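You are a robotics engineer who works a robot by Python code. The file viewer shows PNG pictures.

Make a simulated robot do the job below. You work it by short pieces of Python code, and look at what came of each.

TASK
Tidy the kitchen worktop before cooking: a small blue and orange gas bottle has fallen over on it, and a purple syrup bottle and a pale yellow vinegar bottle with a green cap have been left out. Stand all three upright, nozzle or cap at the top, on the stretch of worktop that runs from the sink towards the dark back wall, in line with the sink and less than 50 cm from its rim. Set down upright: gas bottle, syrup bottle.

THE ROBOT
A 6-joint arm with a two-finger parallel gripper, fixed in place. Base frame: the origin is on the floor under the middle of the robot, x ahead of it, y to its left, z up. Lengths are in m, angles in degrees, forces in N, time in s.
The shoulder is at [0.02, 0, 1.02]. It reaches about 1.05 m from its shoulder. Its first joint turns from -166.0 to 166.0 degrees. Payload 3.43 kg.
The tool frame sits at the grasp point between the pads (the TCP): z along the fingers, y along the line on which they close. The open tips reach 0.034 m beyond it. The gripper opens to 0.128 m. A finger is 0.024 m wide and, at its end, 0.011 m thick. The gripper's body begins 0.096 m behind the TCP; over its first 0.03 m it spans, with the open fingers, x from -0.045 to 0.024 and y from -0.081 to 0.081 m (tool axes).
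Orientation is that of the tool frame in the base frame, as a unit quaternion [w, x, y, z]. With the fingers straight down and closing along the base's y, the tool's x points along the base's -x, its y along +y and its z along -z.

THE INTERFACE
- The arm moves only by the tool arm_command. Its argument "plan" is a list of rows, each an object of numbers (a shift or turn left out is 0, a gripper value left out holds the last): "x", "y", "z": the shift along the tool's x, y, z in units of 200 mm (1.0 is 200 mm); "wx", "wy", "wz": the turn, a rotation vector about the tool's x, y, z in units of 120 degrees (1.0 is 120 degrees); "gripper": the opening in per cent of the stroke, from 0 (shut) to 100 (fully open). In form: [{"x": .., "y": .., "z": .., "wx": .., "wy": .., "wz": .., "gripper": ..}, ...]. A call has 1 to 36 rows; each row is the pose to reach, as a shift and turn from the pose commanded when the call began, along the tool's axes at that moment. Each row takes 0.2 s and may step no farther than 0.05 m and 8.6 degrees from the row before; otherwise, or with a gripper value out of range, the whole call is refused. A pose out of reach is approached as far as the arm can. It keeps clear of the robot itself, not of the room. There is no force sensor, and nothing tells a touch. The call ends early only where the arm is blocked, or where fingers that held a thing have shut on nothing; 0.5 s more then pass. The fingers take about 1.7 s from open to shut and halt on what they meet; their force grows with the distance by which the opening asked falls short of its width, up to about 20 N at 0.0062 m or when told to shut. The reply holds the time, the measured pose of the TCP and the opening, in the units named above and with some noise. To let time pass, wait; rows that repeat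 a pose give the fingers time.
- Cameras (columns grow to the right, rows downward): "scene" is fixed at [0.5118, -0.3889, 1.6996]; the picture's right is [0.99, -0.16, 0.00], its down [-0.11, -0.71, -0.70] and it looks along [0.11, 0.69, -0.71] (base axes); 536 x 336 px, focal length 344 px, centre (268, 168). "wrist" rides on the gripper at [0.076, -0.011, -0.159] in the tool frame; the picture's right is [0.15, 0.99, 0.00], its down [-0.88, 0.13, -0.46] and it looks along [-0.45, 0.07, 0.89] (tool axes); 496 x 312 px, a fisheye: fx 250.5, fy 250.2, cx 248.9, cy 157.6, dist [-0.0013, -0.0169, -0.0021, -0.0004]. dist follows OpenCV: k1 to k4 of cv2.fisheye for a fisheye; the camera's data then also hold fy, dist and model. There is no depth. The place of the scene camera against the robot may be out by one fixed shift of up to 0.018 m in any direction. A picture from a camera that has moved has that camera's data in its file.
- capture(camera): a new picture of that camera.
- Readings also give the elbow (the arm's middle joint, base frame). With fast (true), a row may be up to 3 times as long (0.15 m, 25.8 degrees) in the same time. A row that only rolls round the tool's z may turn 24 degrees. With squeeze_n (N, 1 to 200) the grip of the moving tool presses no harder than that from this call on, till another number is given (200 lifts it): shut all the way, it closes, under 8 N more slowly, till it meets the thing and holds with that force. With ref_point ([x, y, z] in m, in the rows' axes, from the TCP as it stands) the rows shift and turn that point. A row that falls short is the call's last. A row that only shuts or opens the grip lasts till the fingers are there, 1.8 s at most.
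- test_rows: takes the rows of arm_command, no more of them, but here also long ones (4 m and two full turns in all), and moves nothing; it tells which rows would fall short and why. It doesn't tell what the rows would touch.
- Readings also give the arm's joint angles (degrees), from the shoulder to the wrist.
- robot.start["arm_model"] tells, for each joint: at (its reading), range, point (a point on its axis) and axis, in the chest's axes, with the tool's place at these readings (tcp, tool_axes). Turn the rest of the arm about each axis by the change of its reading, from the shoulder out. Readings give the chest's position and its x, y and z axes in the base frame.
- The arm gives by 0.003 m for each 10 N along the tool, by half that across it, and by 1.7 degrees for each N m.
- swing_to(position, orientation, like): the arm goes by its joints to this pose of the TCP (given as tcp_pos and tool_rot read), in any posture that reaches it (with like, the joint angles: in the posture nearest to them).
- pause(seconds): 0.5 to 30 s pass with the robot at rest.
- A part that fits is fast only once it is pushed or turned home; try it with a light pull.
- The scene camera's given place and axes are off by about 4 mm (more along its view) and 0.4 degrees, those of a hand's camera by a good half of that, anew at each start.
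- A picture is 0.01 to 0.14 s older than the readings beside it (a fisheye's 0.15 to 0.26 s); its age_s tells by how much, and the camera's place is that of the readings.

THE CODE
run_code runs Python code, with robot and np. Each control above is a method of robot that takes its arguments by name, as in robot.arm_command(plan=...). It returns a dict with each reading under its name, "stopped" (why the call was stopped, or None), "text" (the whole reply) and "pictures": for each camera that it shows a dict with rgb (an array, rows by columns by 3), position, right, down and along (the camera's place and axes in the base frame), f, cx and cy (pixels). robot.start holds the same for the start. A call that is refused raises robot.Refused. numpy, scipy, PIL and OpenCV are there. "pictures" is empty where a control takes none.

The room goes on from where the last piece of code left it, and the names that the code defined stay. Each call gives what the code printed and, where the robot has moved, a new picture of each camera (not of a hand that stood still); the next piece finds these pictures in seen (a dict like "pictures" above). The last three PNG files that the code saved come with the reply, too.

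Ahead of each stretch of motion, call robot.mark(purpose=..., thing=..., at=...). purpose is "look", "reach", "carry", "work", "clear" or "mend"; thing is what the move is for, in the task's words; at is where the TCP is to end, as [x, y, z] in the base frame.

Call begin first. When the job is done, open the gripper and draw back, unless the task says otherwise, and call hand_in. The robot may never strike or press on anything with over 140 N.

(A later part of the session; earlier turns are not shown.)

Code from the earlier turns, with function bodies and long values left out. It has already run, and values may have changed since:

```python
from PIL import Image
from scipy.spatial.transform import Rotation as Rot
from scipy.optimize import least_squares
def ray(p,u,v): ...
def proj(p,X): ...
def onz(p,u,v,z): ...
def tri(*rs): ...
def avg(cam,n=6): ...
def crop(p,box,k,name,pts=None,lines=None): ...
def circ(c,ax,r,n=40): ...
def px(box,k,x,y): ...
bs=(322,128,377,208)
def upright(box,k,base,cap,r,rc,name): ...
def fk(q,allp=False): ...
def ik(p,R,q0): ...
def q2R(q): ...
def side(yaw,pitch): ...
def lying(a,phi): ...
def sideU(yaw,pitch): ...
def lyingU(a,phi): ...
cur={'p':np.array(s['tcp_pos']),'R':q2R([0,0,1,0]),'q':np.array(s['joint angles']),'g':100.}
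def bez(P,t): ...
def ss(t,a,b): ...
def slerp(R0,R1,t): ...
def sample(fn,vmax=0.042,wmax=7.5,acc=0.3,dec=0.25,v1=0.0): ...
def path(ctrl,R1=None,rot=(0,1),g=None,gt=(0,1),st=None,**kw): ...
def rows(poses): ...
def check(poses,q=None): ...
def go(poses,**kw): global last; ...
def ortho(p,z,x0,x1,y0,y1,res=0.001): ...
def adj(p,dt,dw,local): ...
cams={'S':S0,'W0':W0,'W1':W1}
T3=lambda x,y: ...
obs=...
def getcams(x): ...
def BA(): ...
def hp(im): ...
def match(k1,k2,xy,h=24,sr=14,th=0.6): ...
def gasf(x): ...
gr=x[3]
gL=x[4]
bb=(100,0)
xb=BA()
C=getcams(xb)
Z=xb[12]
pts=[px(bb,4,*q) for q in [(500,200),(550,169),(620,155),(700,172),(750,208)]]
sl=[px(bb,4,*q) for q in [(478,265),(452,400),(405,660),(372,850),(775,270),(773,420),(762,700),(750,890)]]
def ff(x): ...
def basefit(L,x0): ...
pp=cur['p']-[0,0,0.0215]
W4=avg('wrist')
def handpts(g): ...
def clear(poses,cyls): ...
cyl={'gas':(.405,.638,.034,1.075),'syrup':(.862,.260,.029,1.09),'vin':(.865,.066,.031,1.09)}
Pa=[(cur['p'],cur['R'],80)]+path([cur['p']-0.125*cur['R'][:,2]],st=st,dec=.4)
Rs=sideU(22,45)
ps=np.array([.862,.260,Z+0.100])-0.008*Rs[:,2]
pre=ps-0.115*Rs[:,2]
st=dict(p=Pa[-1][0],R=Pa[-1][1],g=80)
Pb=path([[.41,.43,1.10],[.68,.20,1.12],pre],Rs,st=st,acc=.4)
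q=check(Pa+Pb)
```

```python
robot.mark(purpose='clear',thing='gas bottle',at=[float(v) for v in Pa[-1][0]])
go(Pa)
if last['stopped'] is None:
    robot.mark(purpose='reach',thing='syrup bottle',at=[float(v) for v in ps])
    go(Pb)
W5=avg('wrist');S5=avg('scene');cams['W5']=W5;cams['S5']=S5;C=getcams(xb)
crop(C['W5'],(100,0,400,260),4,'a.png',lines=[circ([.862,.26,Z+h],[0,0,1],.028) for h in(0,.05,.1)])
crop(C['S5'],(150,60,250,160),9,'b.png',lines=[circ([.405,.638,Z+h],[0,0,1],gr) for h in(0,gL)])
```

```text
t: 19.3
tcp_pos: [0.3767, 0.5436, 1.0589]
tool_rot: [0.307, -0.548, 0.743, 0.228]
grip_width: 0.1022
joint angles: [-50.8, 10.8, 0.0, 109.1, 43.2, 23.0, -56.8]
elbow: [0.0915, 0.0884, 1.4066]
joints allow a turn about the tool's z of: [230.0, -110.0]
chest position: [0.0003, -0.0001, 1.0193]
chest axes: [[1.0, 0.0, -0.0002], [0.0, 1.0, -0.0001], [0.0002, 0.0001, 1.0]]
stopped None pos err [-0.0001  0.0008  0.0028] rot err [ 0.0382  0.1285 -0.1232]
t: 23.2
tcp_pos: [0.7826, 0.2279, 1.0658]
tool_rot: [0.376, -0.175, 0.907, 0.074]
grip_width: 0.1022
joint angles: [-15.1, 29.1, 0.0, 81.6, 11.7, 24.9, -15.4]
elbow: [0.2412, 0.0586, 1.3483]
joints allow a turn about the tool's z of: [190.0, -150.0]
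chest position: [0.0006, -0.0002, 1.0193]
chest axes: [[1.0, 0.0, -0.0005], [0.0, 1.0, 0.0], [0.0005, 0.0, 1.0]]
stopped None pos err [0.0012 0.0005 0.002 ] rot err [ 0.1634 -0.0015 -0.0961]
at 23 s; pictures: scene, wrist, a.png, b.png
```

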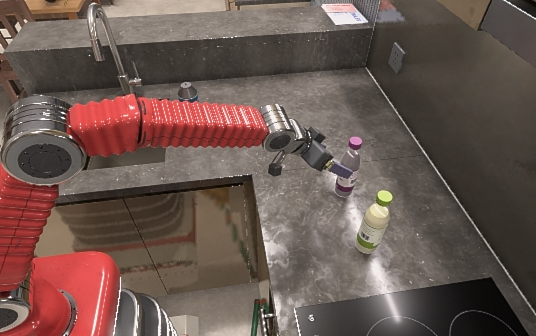

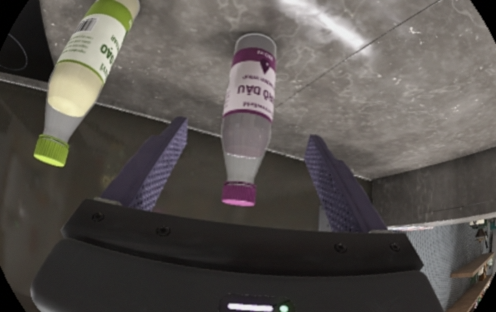

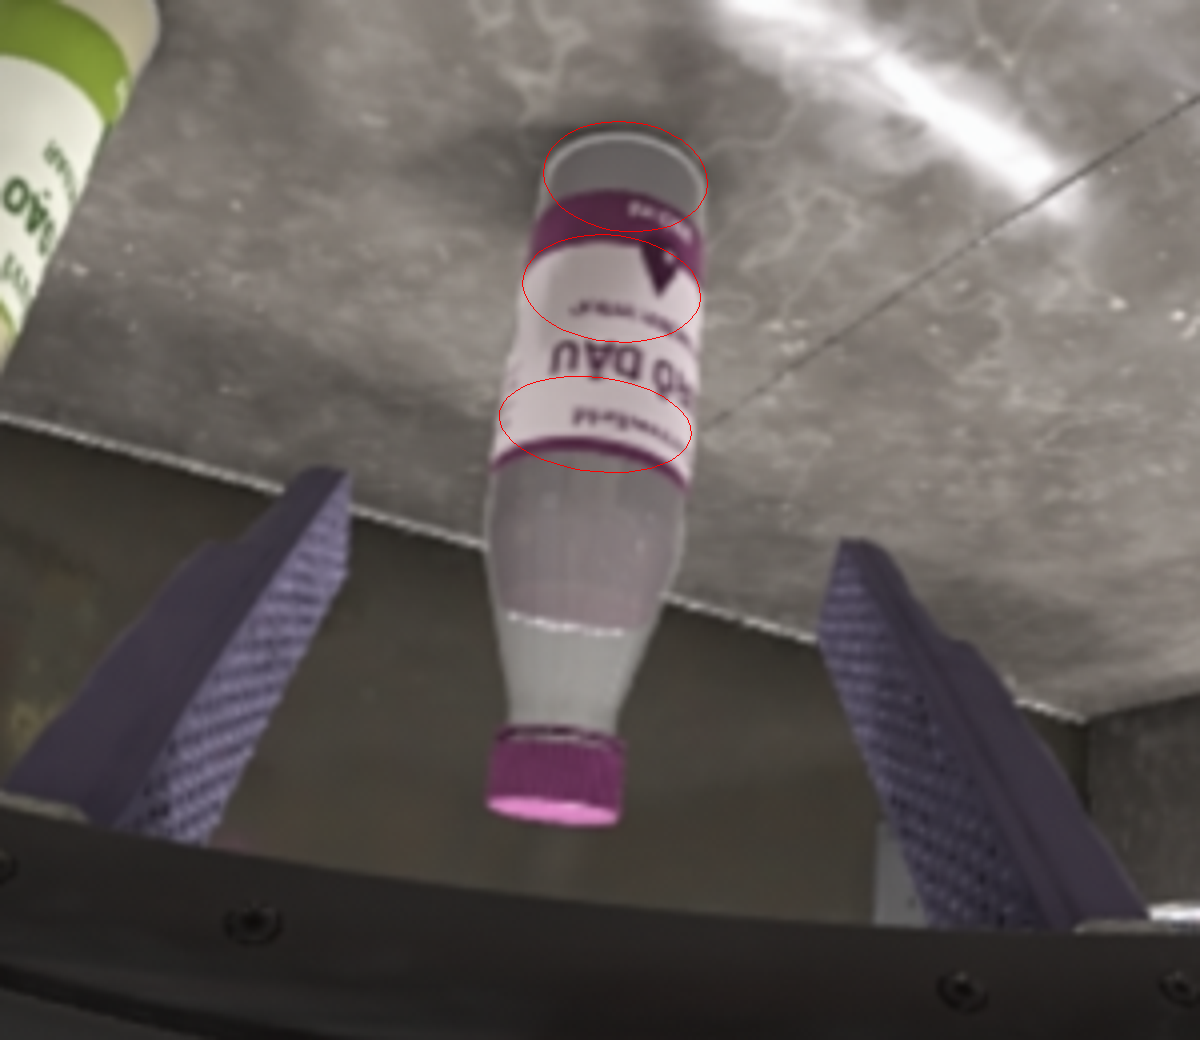

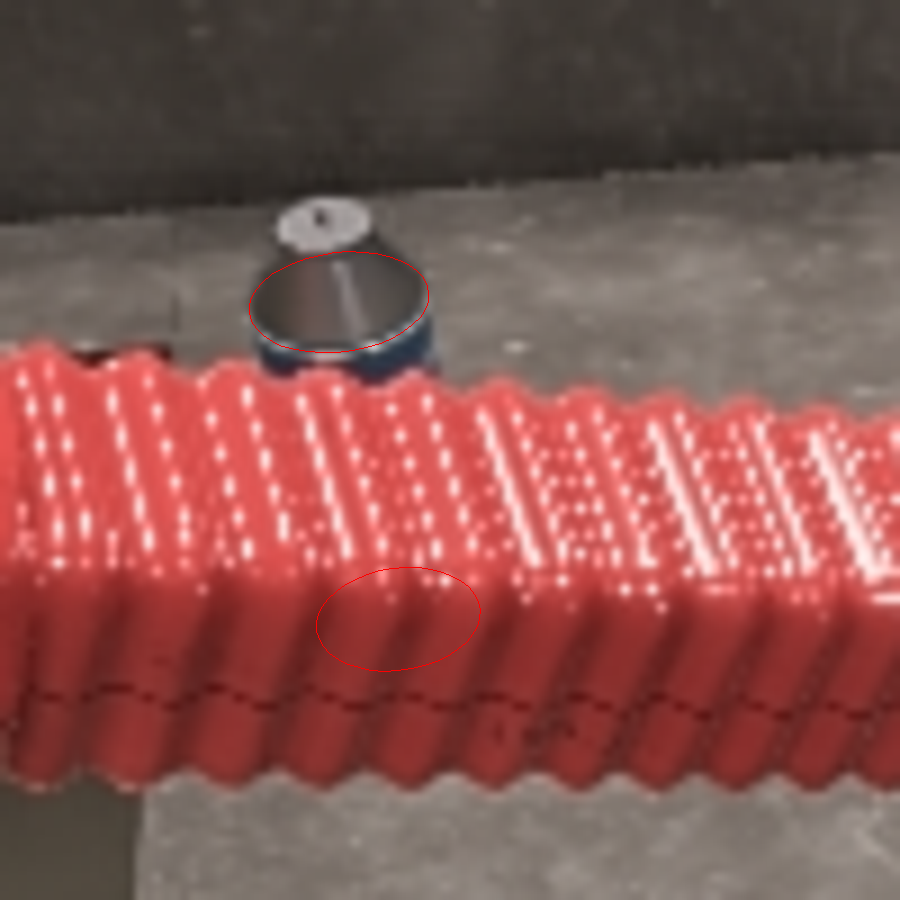

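```python
sc,e=tri(ray(C['S'],*px(bs,14,475,180)),ray(C['W5'],*px(bb,4,553,811)));print(sc,e)
assert np.hypot(sc[0]-.862,sc[1]-.26)<.006
ps=np.array([(sc[0]+.862)/2-.001,(sc[1]+.26)/2-.0005,Z+0.100])-0.008*Rs[:,2]
robot.mark(purpose='reach',thing='syrup bottle',at=[float(v) for v in ps])
P=path([ps],g=68,vmax=0.03,dec=0.2);P.append((ps,Rs,0))
go(P);zs=last['tcp_pos'][2]
W6=avg('wrist');crop(W6,(100,0,400,260),4,'a.png')
```

```text
[0.8623 0.2613 1.0875] [0.0003901592616983636, 0.00039015926169853925]
t: 26.5
tcp_pos: [0.8572, 0.2581, 0.9835]
tool_rot: [0.374, -0.175, 0.908, 0.073]
grip_width: 0.0549
joint angles: [-15.9, 45.2, 0.0, 66.1, 10.3, 24.5, -13.6]
elbow: [0.3183, 0.0864, 1.2699]
joints allow a turn about the tool's z of: [180.0, -160.0]
chest position: [0.0005, -0.0002, 1.0193]
chest axes: [[1.0, 0.0, -0.0004], [0.0, 1.0, 0.0], [0.0004, 0.0, 1.0]]
stopped None pos err [0.0013 0.0001 0.001 ] rot err [ 0.0107  0.2292 -0.1426]
at 27 s; pictures: scene, wrist, a.png
```

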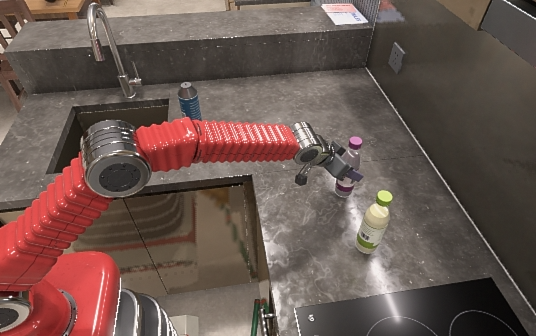

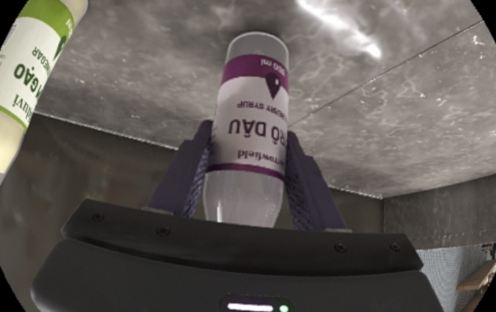

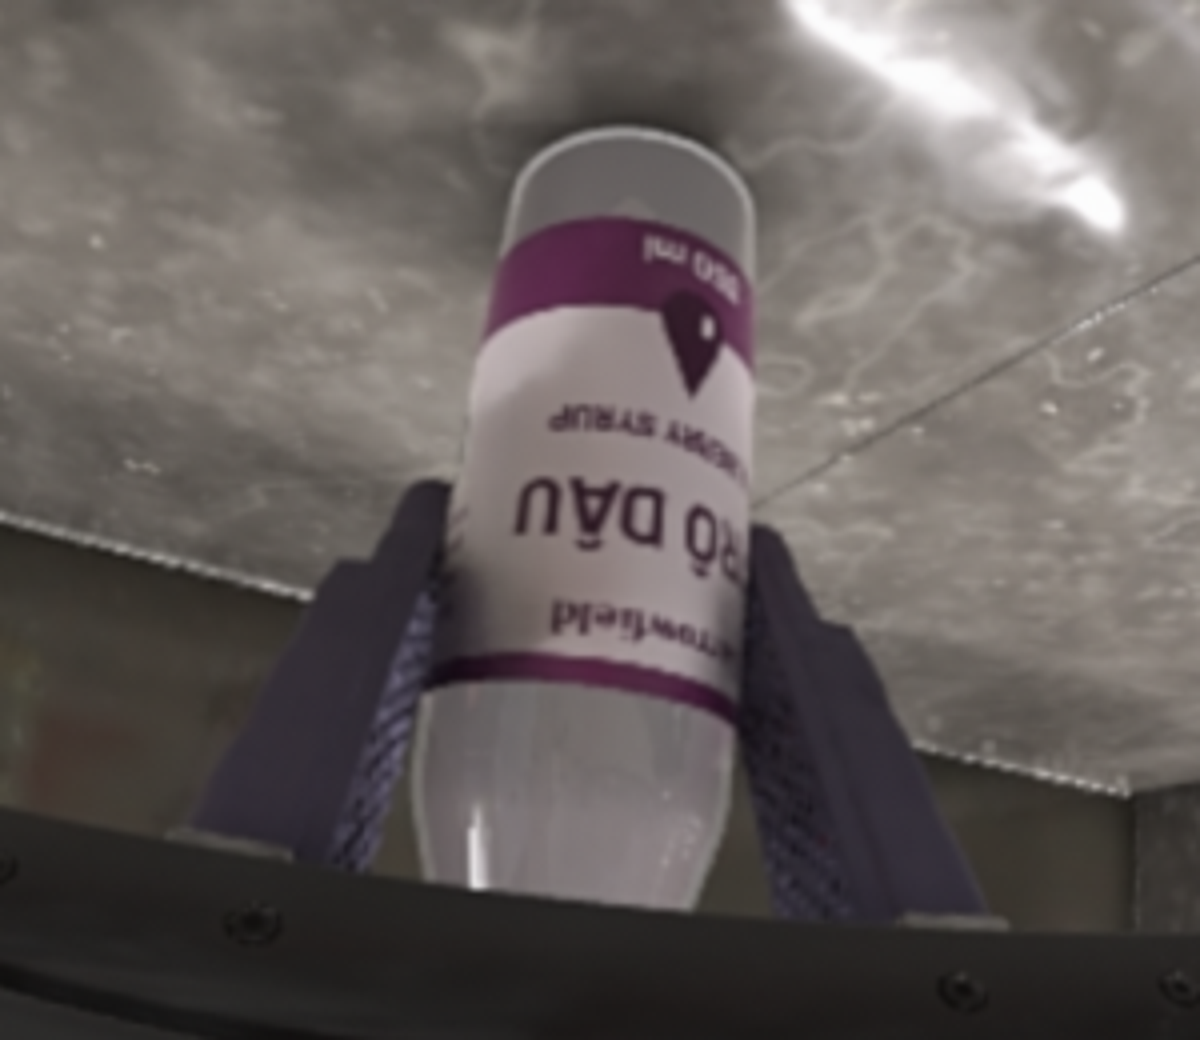

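```python
def carry(p0,pp,Rp,mid):
    A=path([p0+[0,0,.11],mid,pp+[0,0,.12],pp+[0,0,.014]],Rp,rot=(.05,.9),v1=.3)
    B=[(pp+[0,0,h],Rp,0) for h in(.006,.002,0)]
    return A+B
Rp=sideU(67,45);pp=np.array([.55,.638,0])-0.008*Rp[:,2];pp[2]=ps[2]-.0025
P=carry(ps,pp,Rp,[.73,.47,ps[2]+.06])
clear(P+[(pp,Rp,72)],{k:cyl[k] for k in('gas','vin')})
tr=robot.test_rows(plan=rows(P))['text'];print(tr)
assert 'every row' in tr
robot.mark(purpose='carry',thing='syrup bottle',at=[float(v) for v in pp])
go(P)
W7=avg('wrist');crop(W7,(100,0,400,260),4,'a.png')
```

```text
gas [424 419 402 375 345 313 279 245 212 179 145 112  77  45  21  15  15  15  15  15]
vin [ 66  72  93 125 159 194 229 262 295 327 359 392 425 454 468 471 470 470 470 470]
every row is in reach
t: 28.7
tcp_pos: [0.741, 0.4205, 1.0638]
tool_rot: [0.359, -0.328, 0.864, 0.134]
grip_width: 0.004
joint angles: [-27.3, 35.6, 0.0, 71.2, 19.3, 30.5, -27.1]
elbow: [0.2567, 0.1215, 1.3222]
joints allow a turn about the tool's z of: [200.0, -140.0]
chest position: [0.0005, -0.0001, 1.0193]
chest axes: [[1.0, 0.0, -0.0004], [0.0, 1.0, -0.0001], [0.0004, 0.0001, 1.0]]
stopped in row 8: the held thing left the tool; the commanded pose is now the measured one
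stopped stopped in row 8: the held thing left the tool; the commanded pose is now the measured one pos err [ 0.1932 -0.2123  0.0838] rot err [ -0.0997  -0.2093 -25.5172]
at 29 s; pictures: scene, wrist, a.png
```

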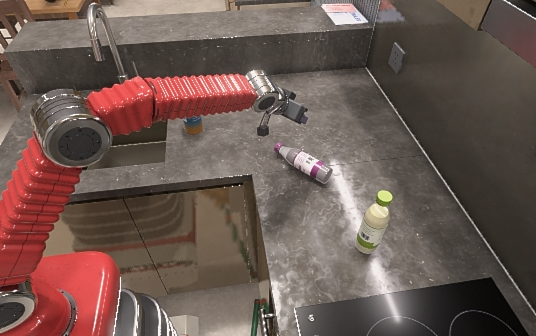

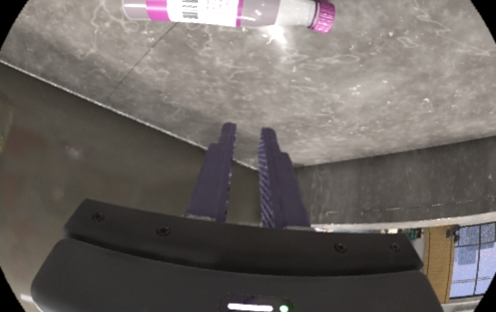

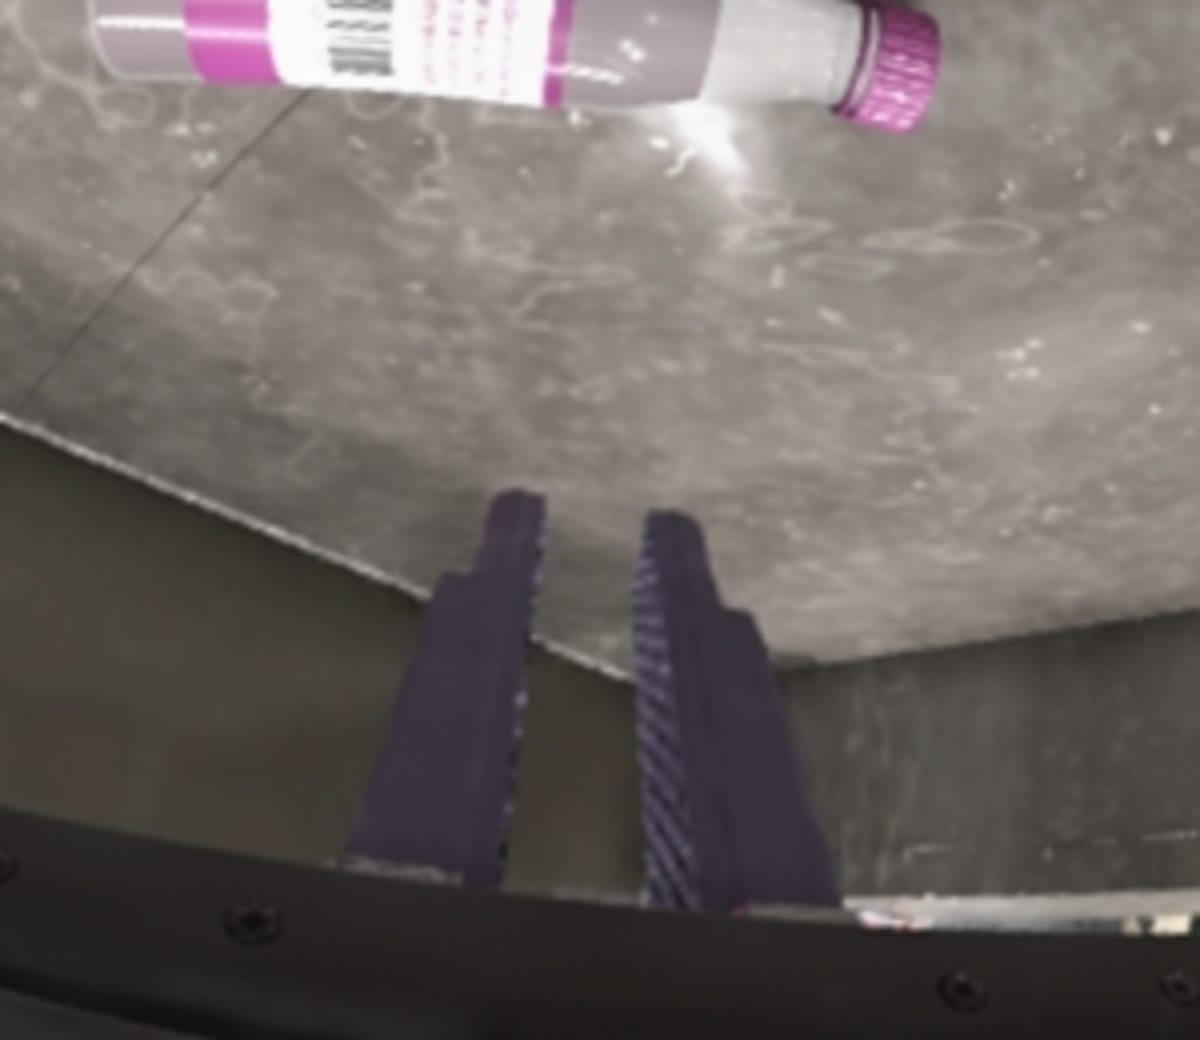

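```python
cur.update(p=np.array(last['tcp_pos']),R=q2R(last['tool_rot']),g=0)
Sa=last['pictures']['scene'] if 'scene' in last['pictures'] else seen['scene']
S8=avg('scene');W8=avg('wrist');cams['S8']=S8;cams['W8']=W8;C=getcams(xb)
b8=(262,130,352,200)
crop(Sa,b8,12,'a.png');crop(S8,b8,12,'b.png');crop(W8,(100,0,400,100),5,'c.png')
```

```text
at 29 s; pictures: a.png, b.png, c.png
```

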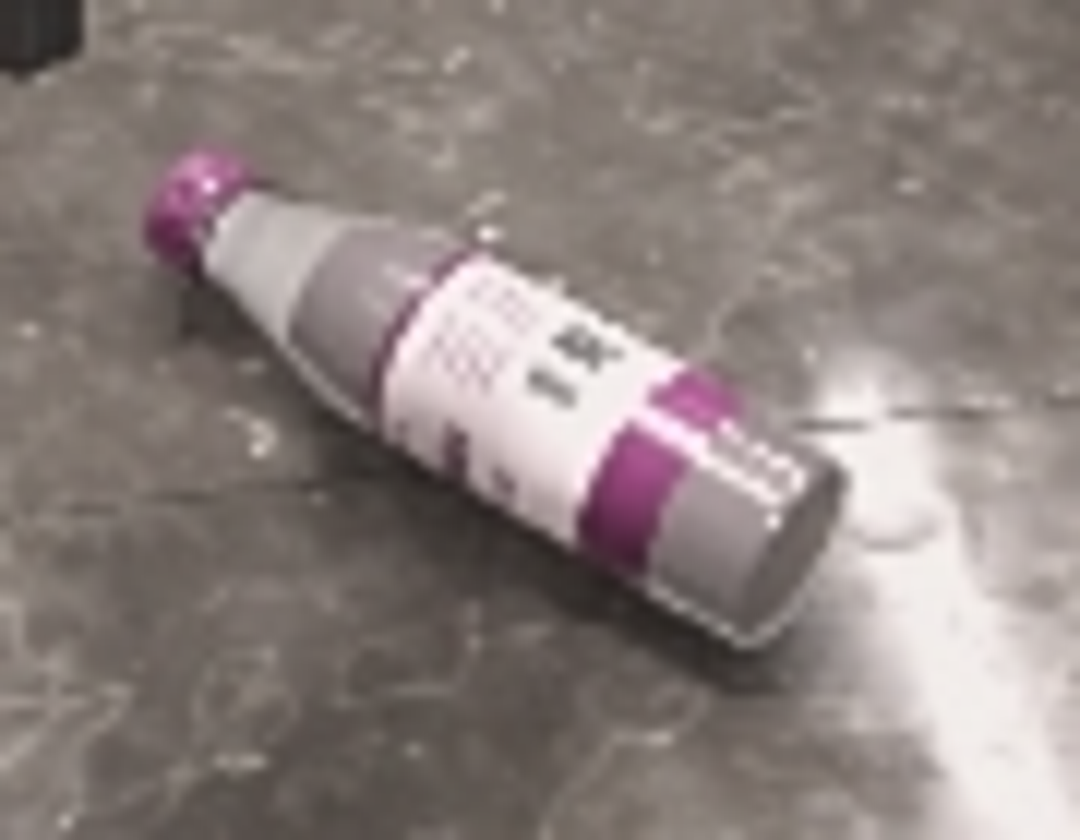

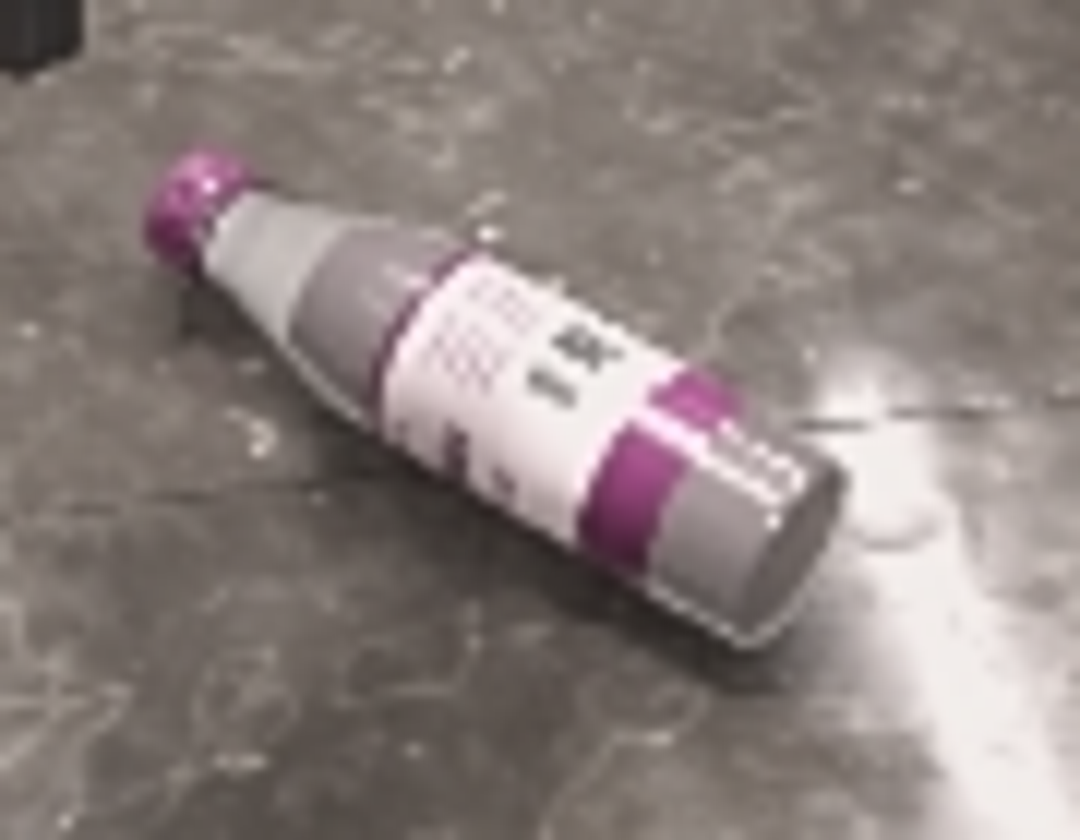

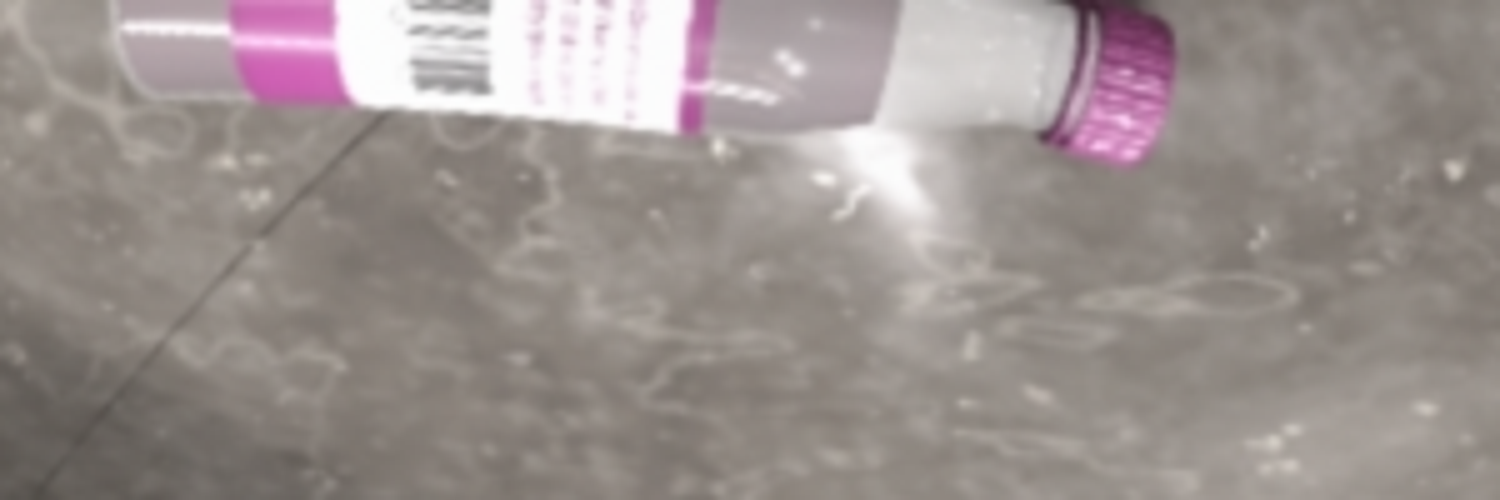

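```python
sr=.029
sb=onz(C['S8'],*px(b8,12,797,553),Z+sr);scp=onz(C['S8'],*px(b8,12,178,193),Z+sr)
print(sb,scp,np.linalg.norm(scp-sb),onz(C['W8'],*px((100,0),5,1152,92),Z+sr))
sa=(scp-sb)/np.linalg.norm(scp-sb);print(sa,np.degrees(np.arctan2(sa[1],sa[0])))
def sy(b,a): return [circ(b+a*h,a,r_) for h,r_ in((0,.026),(.03,sr),(.12,sr),(.192,.017),(.21,.017))]
crop(C['S8'],b8,12,'a.png',lines=sy(sb,sa));crop(C['W8'],(100,0,400,100),5,'b.png',lines=sy(sb,sa))
for f in(lyingU,lying):
    for phi in(40,45):
        R_=f(sa,phi);p_=sb+sa*.1+[0,0,.01]
        q,e=ik(p_,R_,[-35,45,0,60,-45,80,-60 if f is lyingU else 120]);print(f.__name__,phi,q,e,ik(p_-.11*R_[:,2],R_,q)[0],np.degrees(Rot.from_matrix(cur['R'].T@R_).magnitude()))
print(cur)
```

```text
[0.8238 0.306  0.9058] [0.6871 0.4675 0.9058] 0.21156558129574154 [0.6868 0.4621 0.9058]
[-0.6461  0.7632  0.    ] 130.24992359742333
lyingU 40 [-38.5388  78.1068   0.      11.4338 -40.0922  87.5105 -91.6103] 0.03913996222300589 [-43.6358  72.2034   0.      11.4336 -40.5238  93.311  -91.5463] 116.30348474828088
lyingU 45 [-39.6759  79.1445   0.      11.4335 -45.1059  87.6912 -90.0014] 0.03360226632289319 [-45.2632  73.6932   0.      11.4333 -45.4483  93.6074 -89.9431] 119.18524075729307
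lying 40 [-38.5342  78.1026   0.      11.4341 -40.0906  87.5323  88.3842] 0.03865260006901411 [-43.6315  72.1987   0.      11.4342 -40.5224  93.3329  88.4491] 91.35137559065238
lying 45 [-39.6718  79.1404   0.      11.4333 -45.1043  87.7135  89.9931] 0.03310911456296286 [-45.2595  73.6884   0.      11.4337 -45.4469  93.6298  90.0523] 91.23307360771032
{'p': array([0.741 , 0.4205, 1.0638]), 'R': array([[-0.5275, -0.6624,  0.532 ],
       [-0.4701,  0.7492,  0.4666],
       [-0.7076, -0.0039, -0.7066]]), 'q': array([-27.3,  35.6,   0. ,  71.2,  19.3,  30.5, -27.1]), 'g': 0}
at 29 s; pictures: a.png, b.png
```

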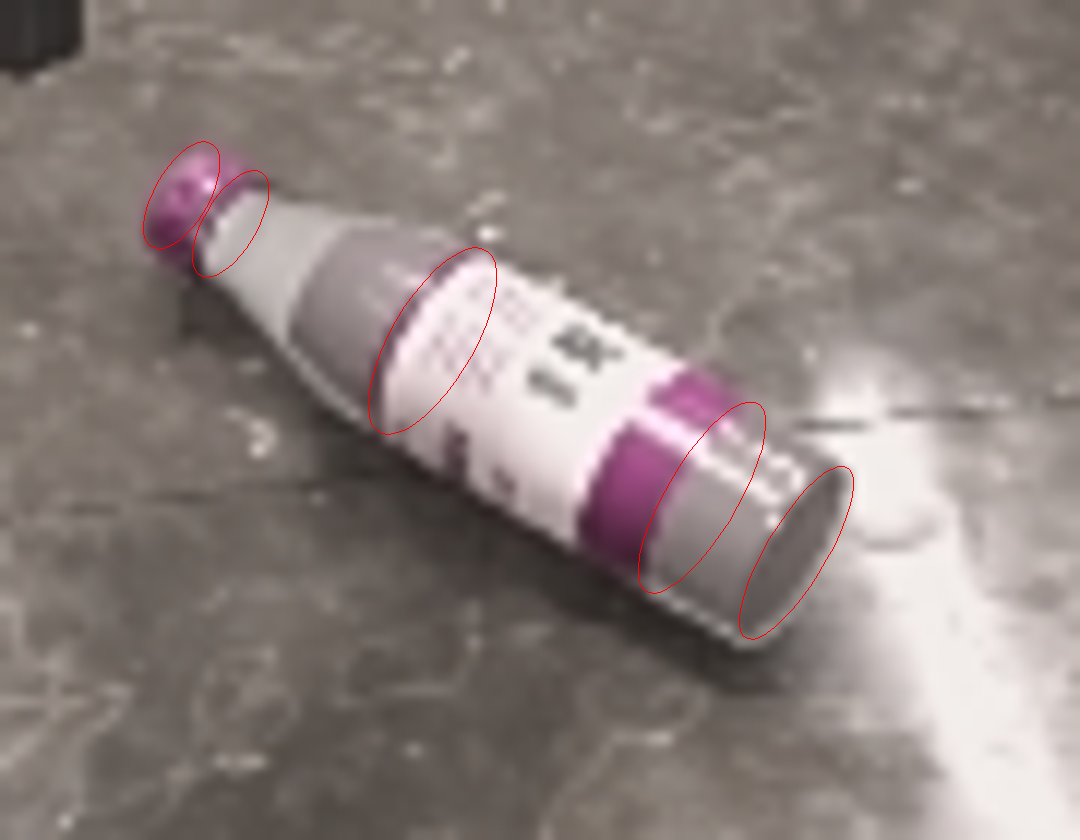

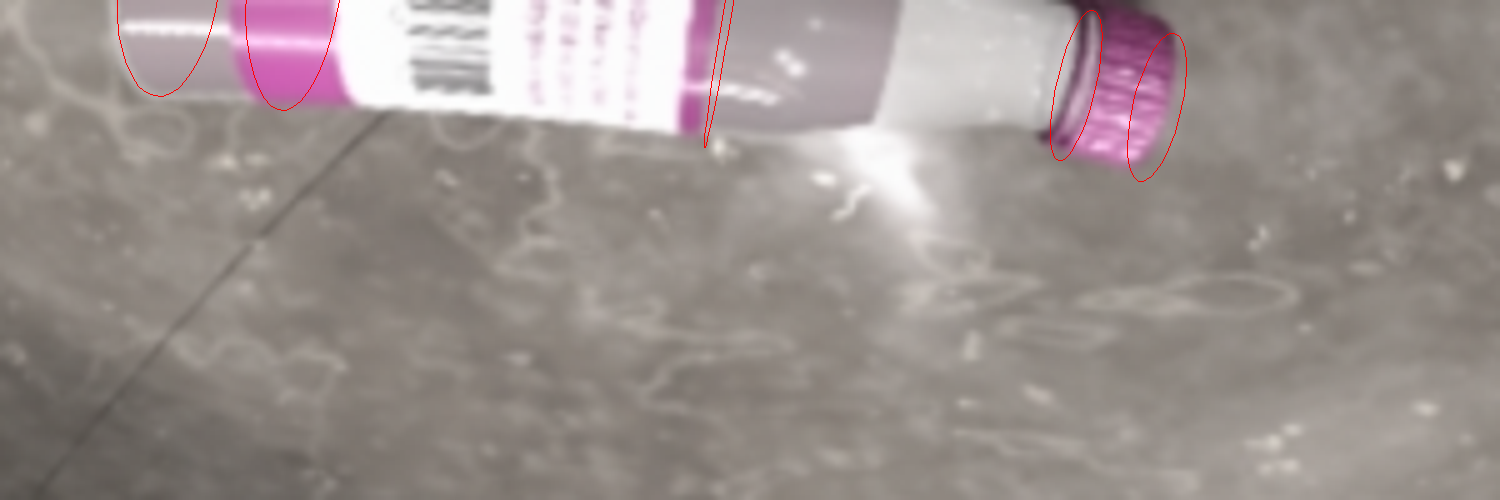

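```python
sr=.0285;sb=np.array([.8232,.3055,.906]);scp=np.array([.687,.4645,.906]);sa=(scp-sb)/np.linalg.norm(scp-sb)
Rr=Rot.from_rotvec(-sa*np.radians(8)).as_matrix();up=Rr@[0,0,1.];print(up)
Rg=Rr@lyingU(sa,45);pg=sb+sa*.103+up*.015;pre=pg-.10*Rg[:,2]
P=path([[.71,.44,1.06],pre],Rg,g=63,gt=(0,.6),acc=.4,dec=.35)
q=check(P);print(ik(pg,Rg,q));clear(P,{k:cyl[k] for k in('gas','vin')})
print([round((handpts(g)@R.T+p)[:,2].min(),3) for p,R,g in P+[(pg,Rg,63)]])
print(robot.test_rows(plan=rows(P+[(pg,Rg,63)]))['text'])
```

```text
[-0.1057 -0.0905  0.9903]
[0.7369 0.423  1.063 ] [-28.  36.  71.  18.  31. -27.] 0.000 7
[0.7328 0.4254 1.0615] [-28.  36.  69.  14.  34. -27.] 0.000 15
[0.7289 0.4274 1.0593] [-29.  38.  66.   9.  40. -28.] 0.000 22
[0.7258 0.4289 1.0569] [-30.  40.  61.   4.  45. -30.] 0.000 28
[0.7233 0.43   1.0545] [-31.  42.  57.   0.  51. -32.] 0.000 34
[0.721  0.4309 1.052 ] [-32.  44.  53.  -4.  56. -35.] 0.000 39
[0.719  0.4316 1.0493] [-34.  46.  48.  -7.  62. -38.] 0.000 44
[0.7171 0.4321 1.0464] [-35.  49.  43. -11.  67. -42.] 0.000 48
[0.7154 0.4326 1.0433] [-36.  52.  39. -15.  72. -46.] 0.000 53
[0.7137 0.4329 1.04  ] [-37.  55.  34. -19.  76. -51.] 0.000 58
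[0.712  0.4331 1.0364] [-39.  57.  29. -22.  80. -56.] 0.000 62
[0.7104 0.4332 1.0323] [-40.  60.  25. -26.  84. -61.] 0.000 63
[0.7088 0.4332 1.0277] [-41.  63.  22. -30.  86. -66.] 0.000 63
[0.7072 0.433  1.0224] [-42.  64.  22. -35.  87. -70.] 0.000 63
[0.7055 0.4326 1.0157] [-43.  64.  24. -39.  87. -74.] 0.000 63
[0.7037 0.4318 1.0074] [-44.  64.  28. -43.  86. -77.] 0.000 63
[0.7022 0.4307 0.9983] [-45.  63.  32. -45.  84. -77.] 0.000 63
[0.7011 0.4297 0.9909] [-45.  62.  34. -46.  83. -77.] 0.000 63
(array([-39.8502,  66.5299,   0.    ,  35.7308, -46.8548,  75.3105, -75.8848]), np.float64(3.8778899198616504e-10))
gas [266 262 259 253 244 236 229 220 213 204 195 186 179 172 168 165 165 165]
vin [244 249 257 267 278 284 289 297 307 318 331 341 344 340 334 329 326 325]
[np.float64(1.029), np.float64(1.025), np.float64(1.02), np.float64(1.014), np.float64(1.009), np.float64(1.005), np.float64(1.002), np.float64(0.998), np.float64(0.994), np.float64(0.989), np.float64(0.984), np.float64(0.98), np.float64(0.977), np.float64(0.974), np.float64(0.97), np.float64(0.965), np.float64(0.958), np.float64(0.952), np.float64(0.882)]
every row is in reach
at 29 s; pictures: scene, wrist
```

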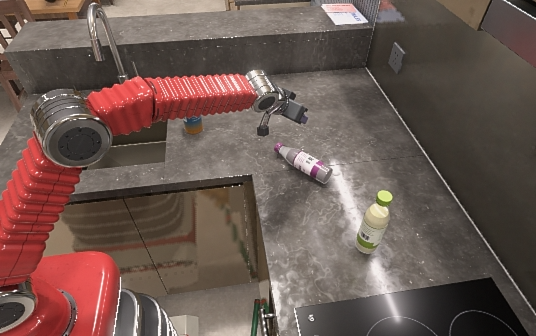

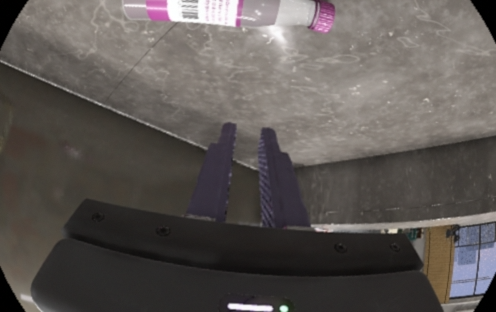

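```python
P=path([[.685,.42,1.045],pre],Rg,g=63,gt=(0,.6),acc=.4,dec=.35)
robot.mark(purpose='mend',thing='syrup bottle',at=[float(v) for v in pg])
go(P)
W9=avg('wrist');cams['W9']=W9;C=getcams(xb)
crop(C['W9'],(100,0,400,260),4,'a.png',lines=sy(sb,sa))
```

```text
t: 32.8
tcp_pos: [0.7004, 0.4297, 0.9908]
tool_rot: [0.102, 0.826, -0.412, 0.372]
grip_width: 0.079
joint angles: [-45.1, 62.4, 0.0, 33.3, -45.6, 83.8, -76.9]
elbow: [0.2811, 0.2601, 1.1695]
joints allow a turn about the tool's z of: [250.0, -90.0]
chest position: [0.0005, -0.0001, 1.0193]
chest axes: [[1.0, 0.0, -0.0004], [0.0, 1.0, -0.0001], [0.0004, 0.0001, 1.0]]
stopped None pos err [-0.0007  0.     -0.0001] rot err [ 0.0957  0.1773 -0.3038]
at 33 s; pictures: scene, wrist, a.png
```

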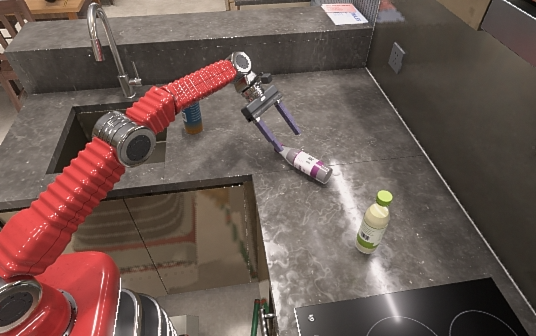

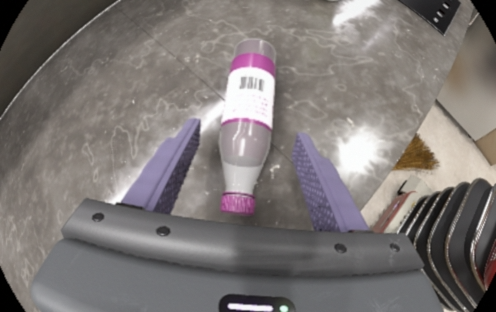

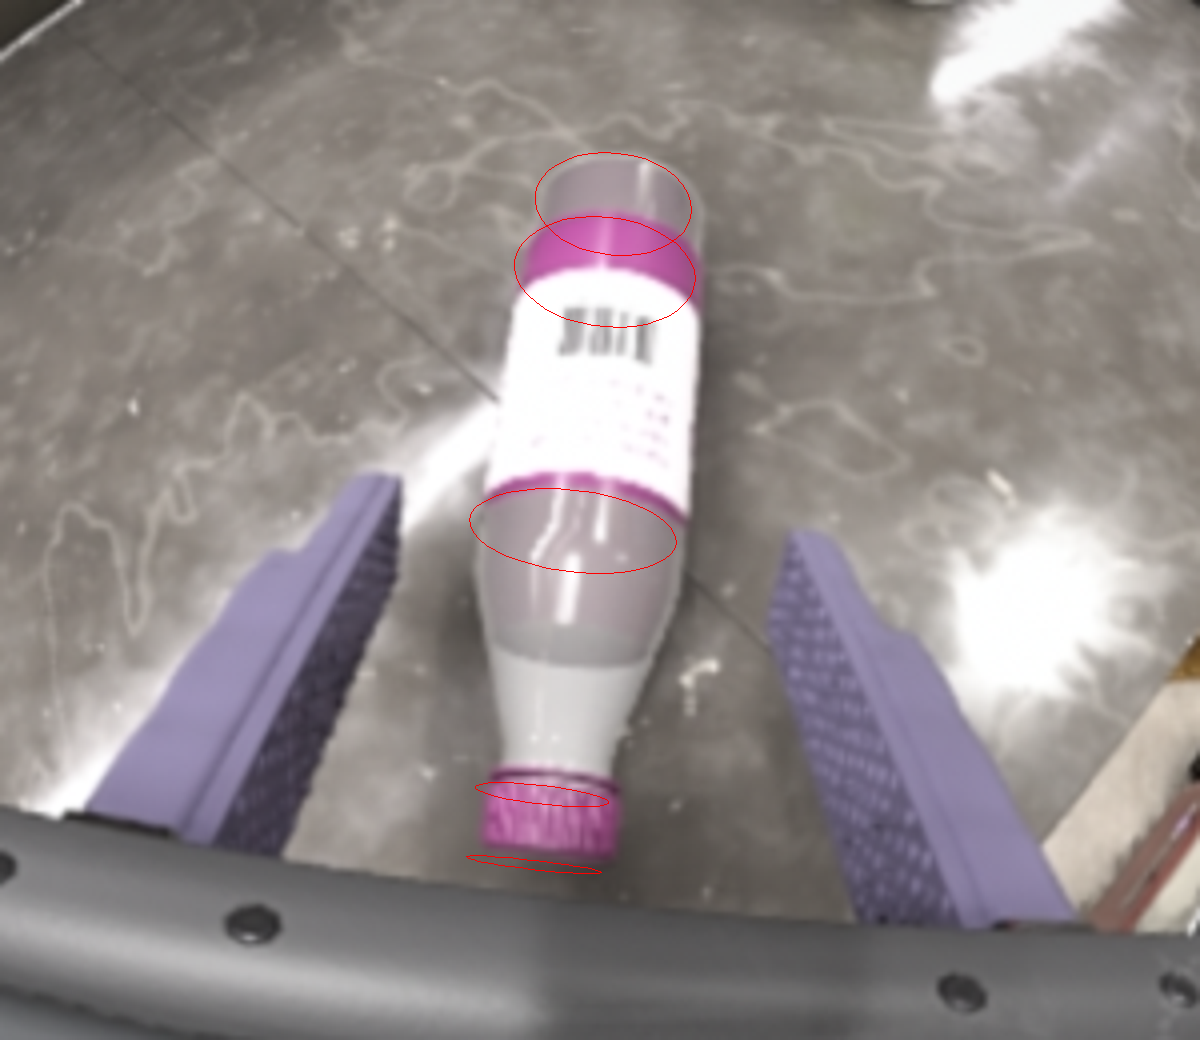

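```python
yh=Rg[:,1]*[1,1,0];sb=sb+.002*yh-.001*sa;scp=scp+.0035*yh;sa=(scp-sb)/np.linalg.norm(scp-sb)
Rr=Rot.from_rotvec(-sa*np.radians(8)).as_matrix();up=Rr@[0,0,1.]
Rg=Rr@lyingU(sa,45);pg=sb+sa*.102+up*.0145
robot.mark(purpose='mend',thing='syrup bottle',at=[float(v) for v in pg])
P=path([pg-.06*Rg[:,2],pg],Rg,rot=(0,.6),vmax=0.03,dec=0.2);P.append((pg,Rg,0))
go(P)
W10=avg('wrist');cams['W10']=W10;C=getcams(xb)
crop(C['W10'],(100,0,400,260),4,'a.png',lines=sy(sb,sa))
```

```text
t: 36.1
tcp_pos: [0.7547, 0.378, 0.9212]
tool_rot: [0.101, 0.826, -0.409, 0.373]
grip_width: 0.0553
joint angles: [-39.7, 65.2, 0.0, 37.8, -47.0, 74.7, -75.4]
elbow: [0.3089, 0.2391, 1.1503]
joints allow a turn about the tool's z of: [240.0, -90.0]
chest position: [0.0006, -0.0002, 1.0193]
chest axes: [[1.0, 0.0, -0.0005], [0.0, 1.0, 0.0], [0.0005, 0.0, 1.0]]
stopped None pos err [ 0.0008 -0.0011  0.0008] rot err [ 0.0148  0.0706 -0.3701]
at 36 s; pictures: scene, wrist, a.png
```

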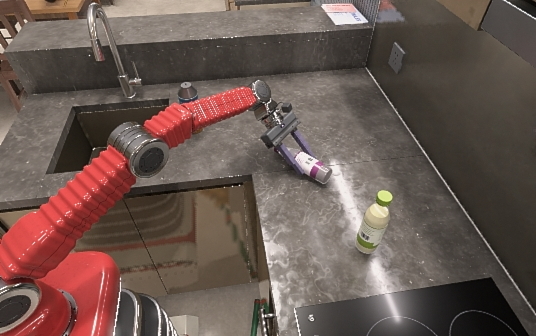

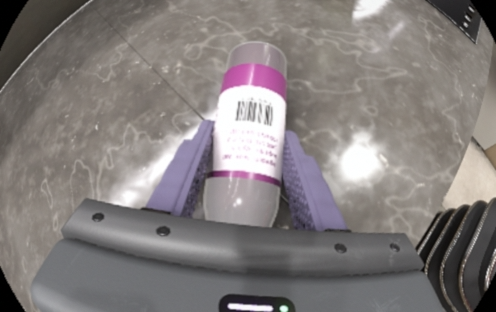

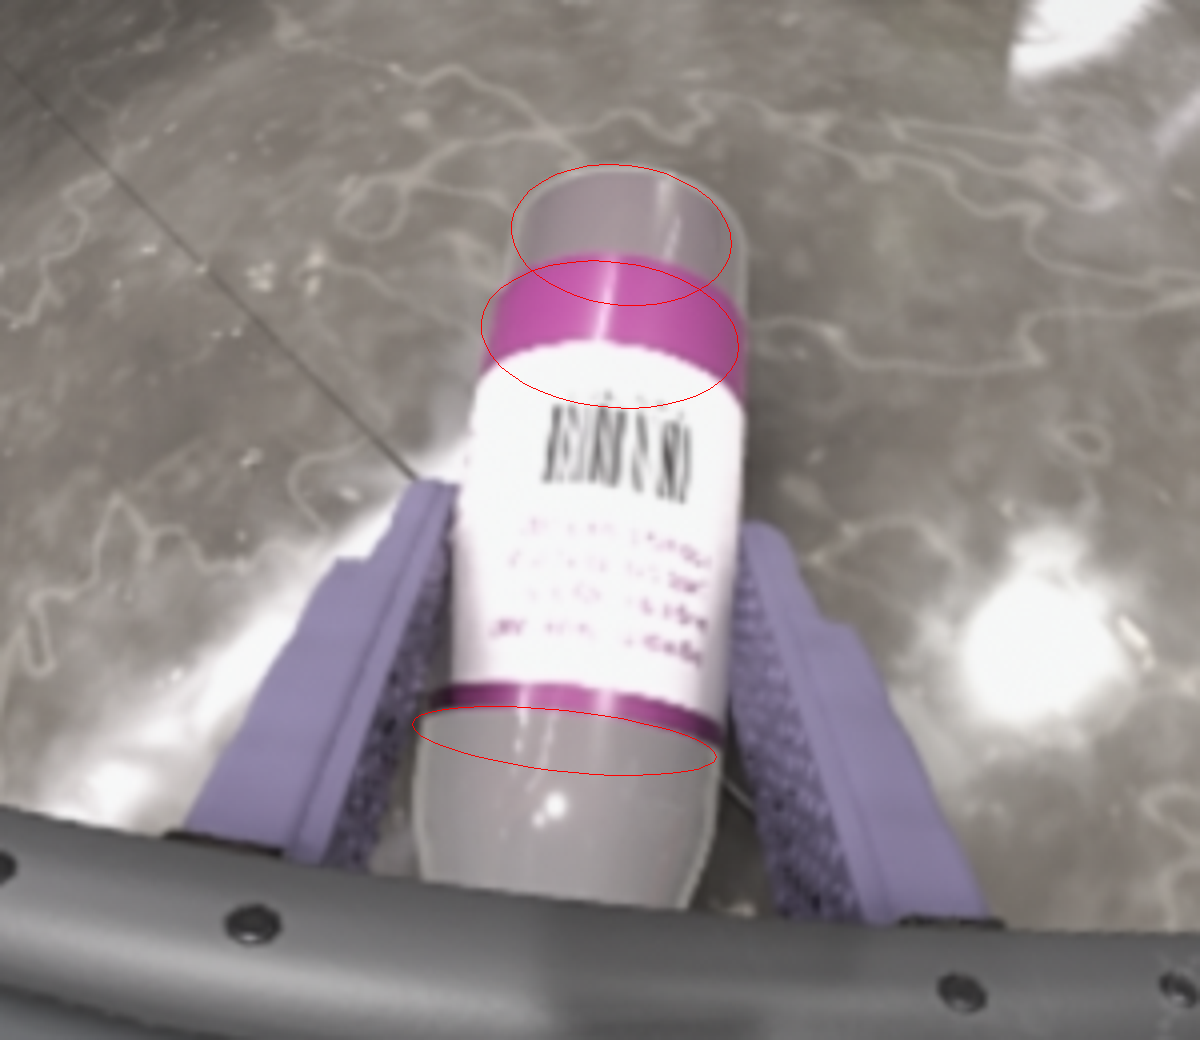

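```python
baseT=Rg.T@(sb-pg);aT=Rg.T@sa
p1=pg+[-.004,0,.022]
robot.mark(purpose='mend',thing='syrup bottle',at=[float(v) for v in p1])
go(path([p1],vmax=.015,acc=.5,dec=.5))
Wa=robot.capture(camera='wrist')['pictures']['wrist']
W11=avg('wrist',8)
crop(Wa,(180,20,330,240),4,'a.png');crop(W11,(180,20,330,240),4,'b.png');crop(W10,(180,20,330,240),4,'c.png')
Image.fromarray(np.hstack([np.array(Image.open(n)) for n in('c.png','a.png','b.png')])).save('d.png')
import os
for n in 'abc': os.remove(n+'.png')
```

```text
t: 37.3
tcp_pos: [0.7504, 0.3791, 0.9414]
tool_rot: [0.103, 0.827, -0.408, 0.374]
grip_width: 0.0553
joint angles: [-39.9, 63.7, 0.0, 37.9, -46.9, 75.9, -76.6]
elbow: [0.3067, 0.2398, 1.1591]
joints allow a turn about the tool's z of: [240.0, -90.0]
chest position: [0.0007, -0.0001, 1.0193]
chest axes: [[1.0, 0.0, -0.0006], [0.0, 1.0, -0.0001], [0.0006, 0.0001, 1.0]]
stopped None pos err [ 0.0005 -0.     -0.001 ] rot err [-0.2528  0.1232 -0.3026]
at 37 s; pictures: scene, wrist, d.png
```

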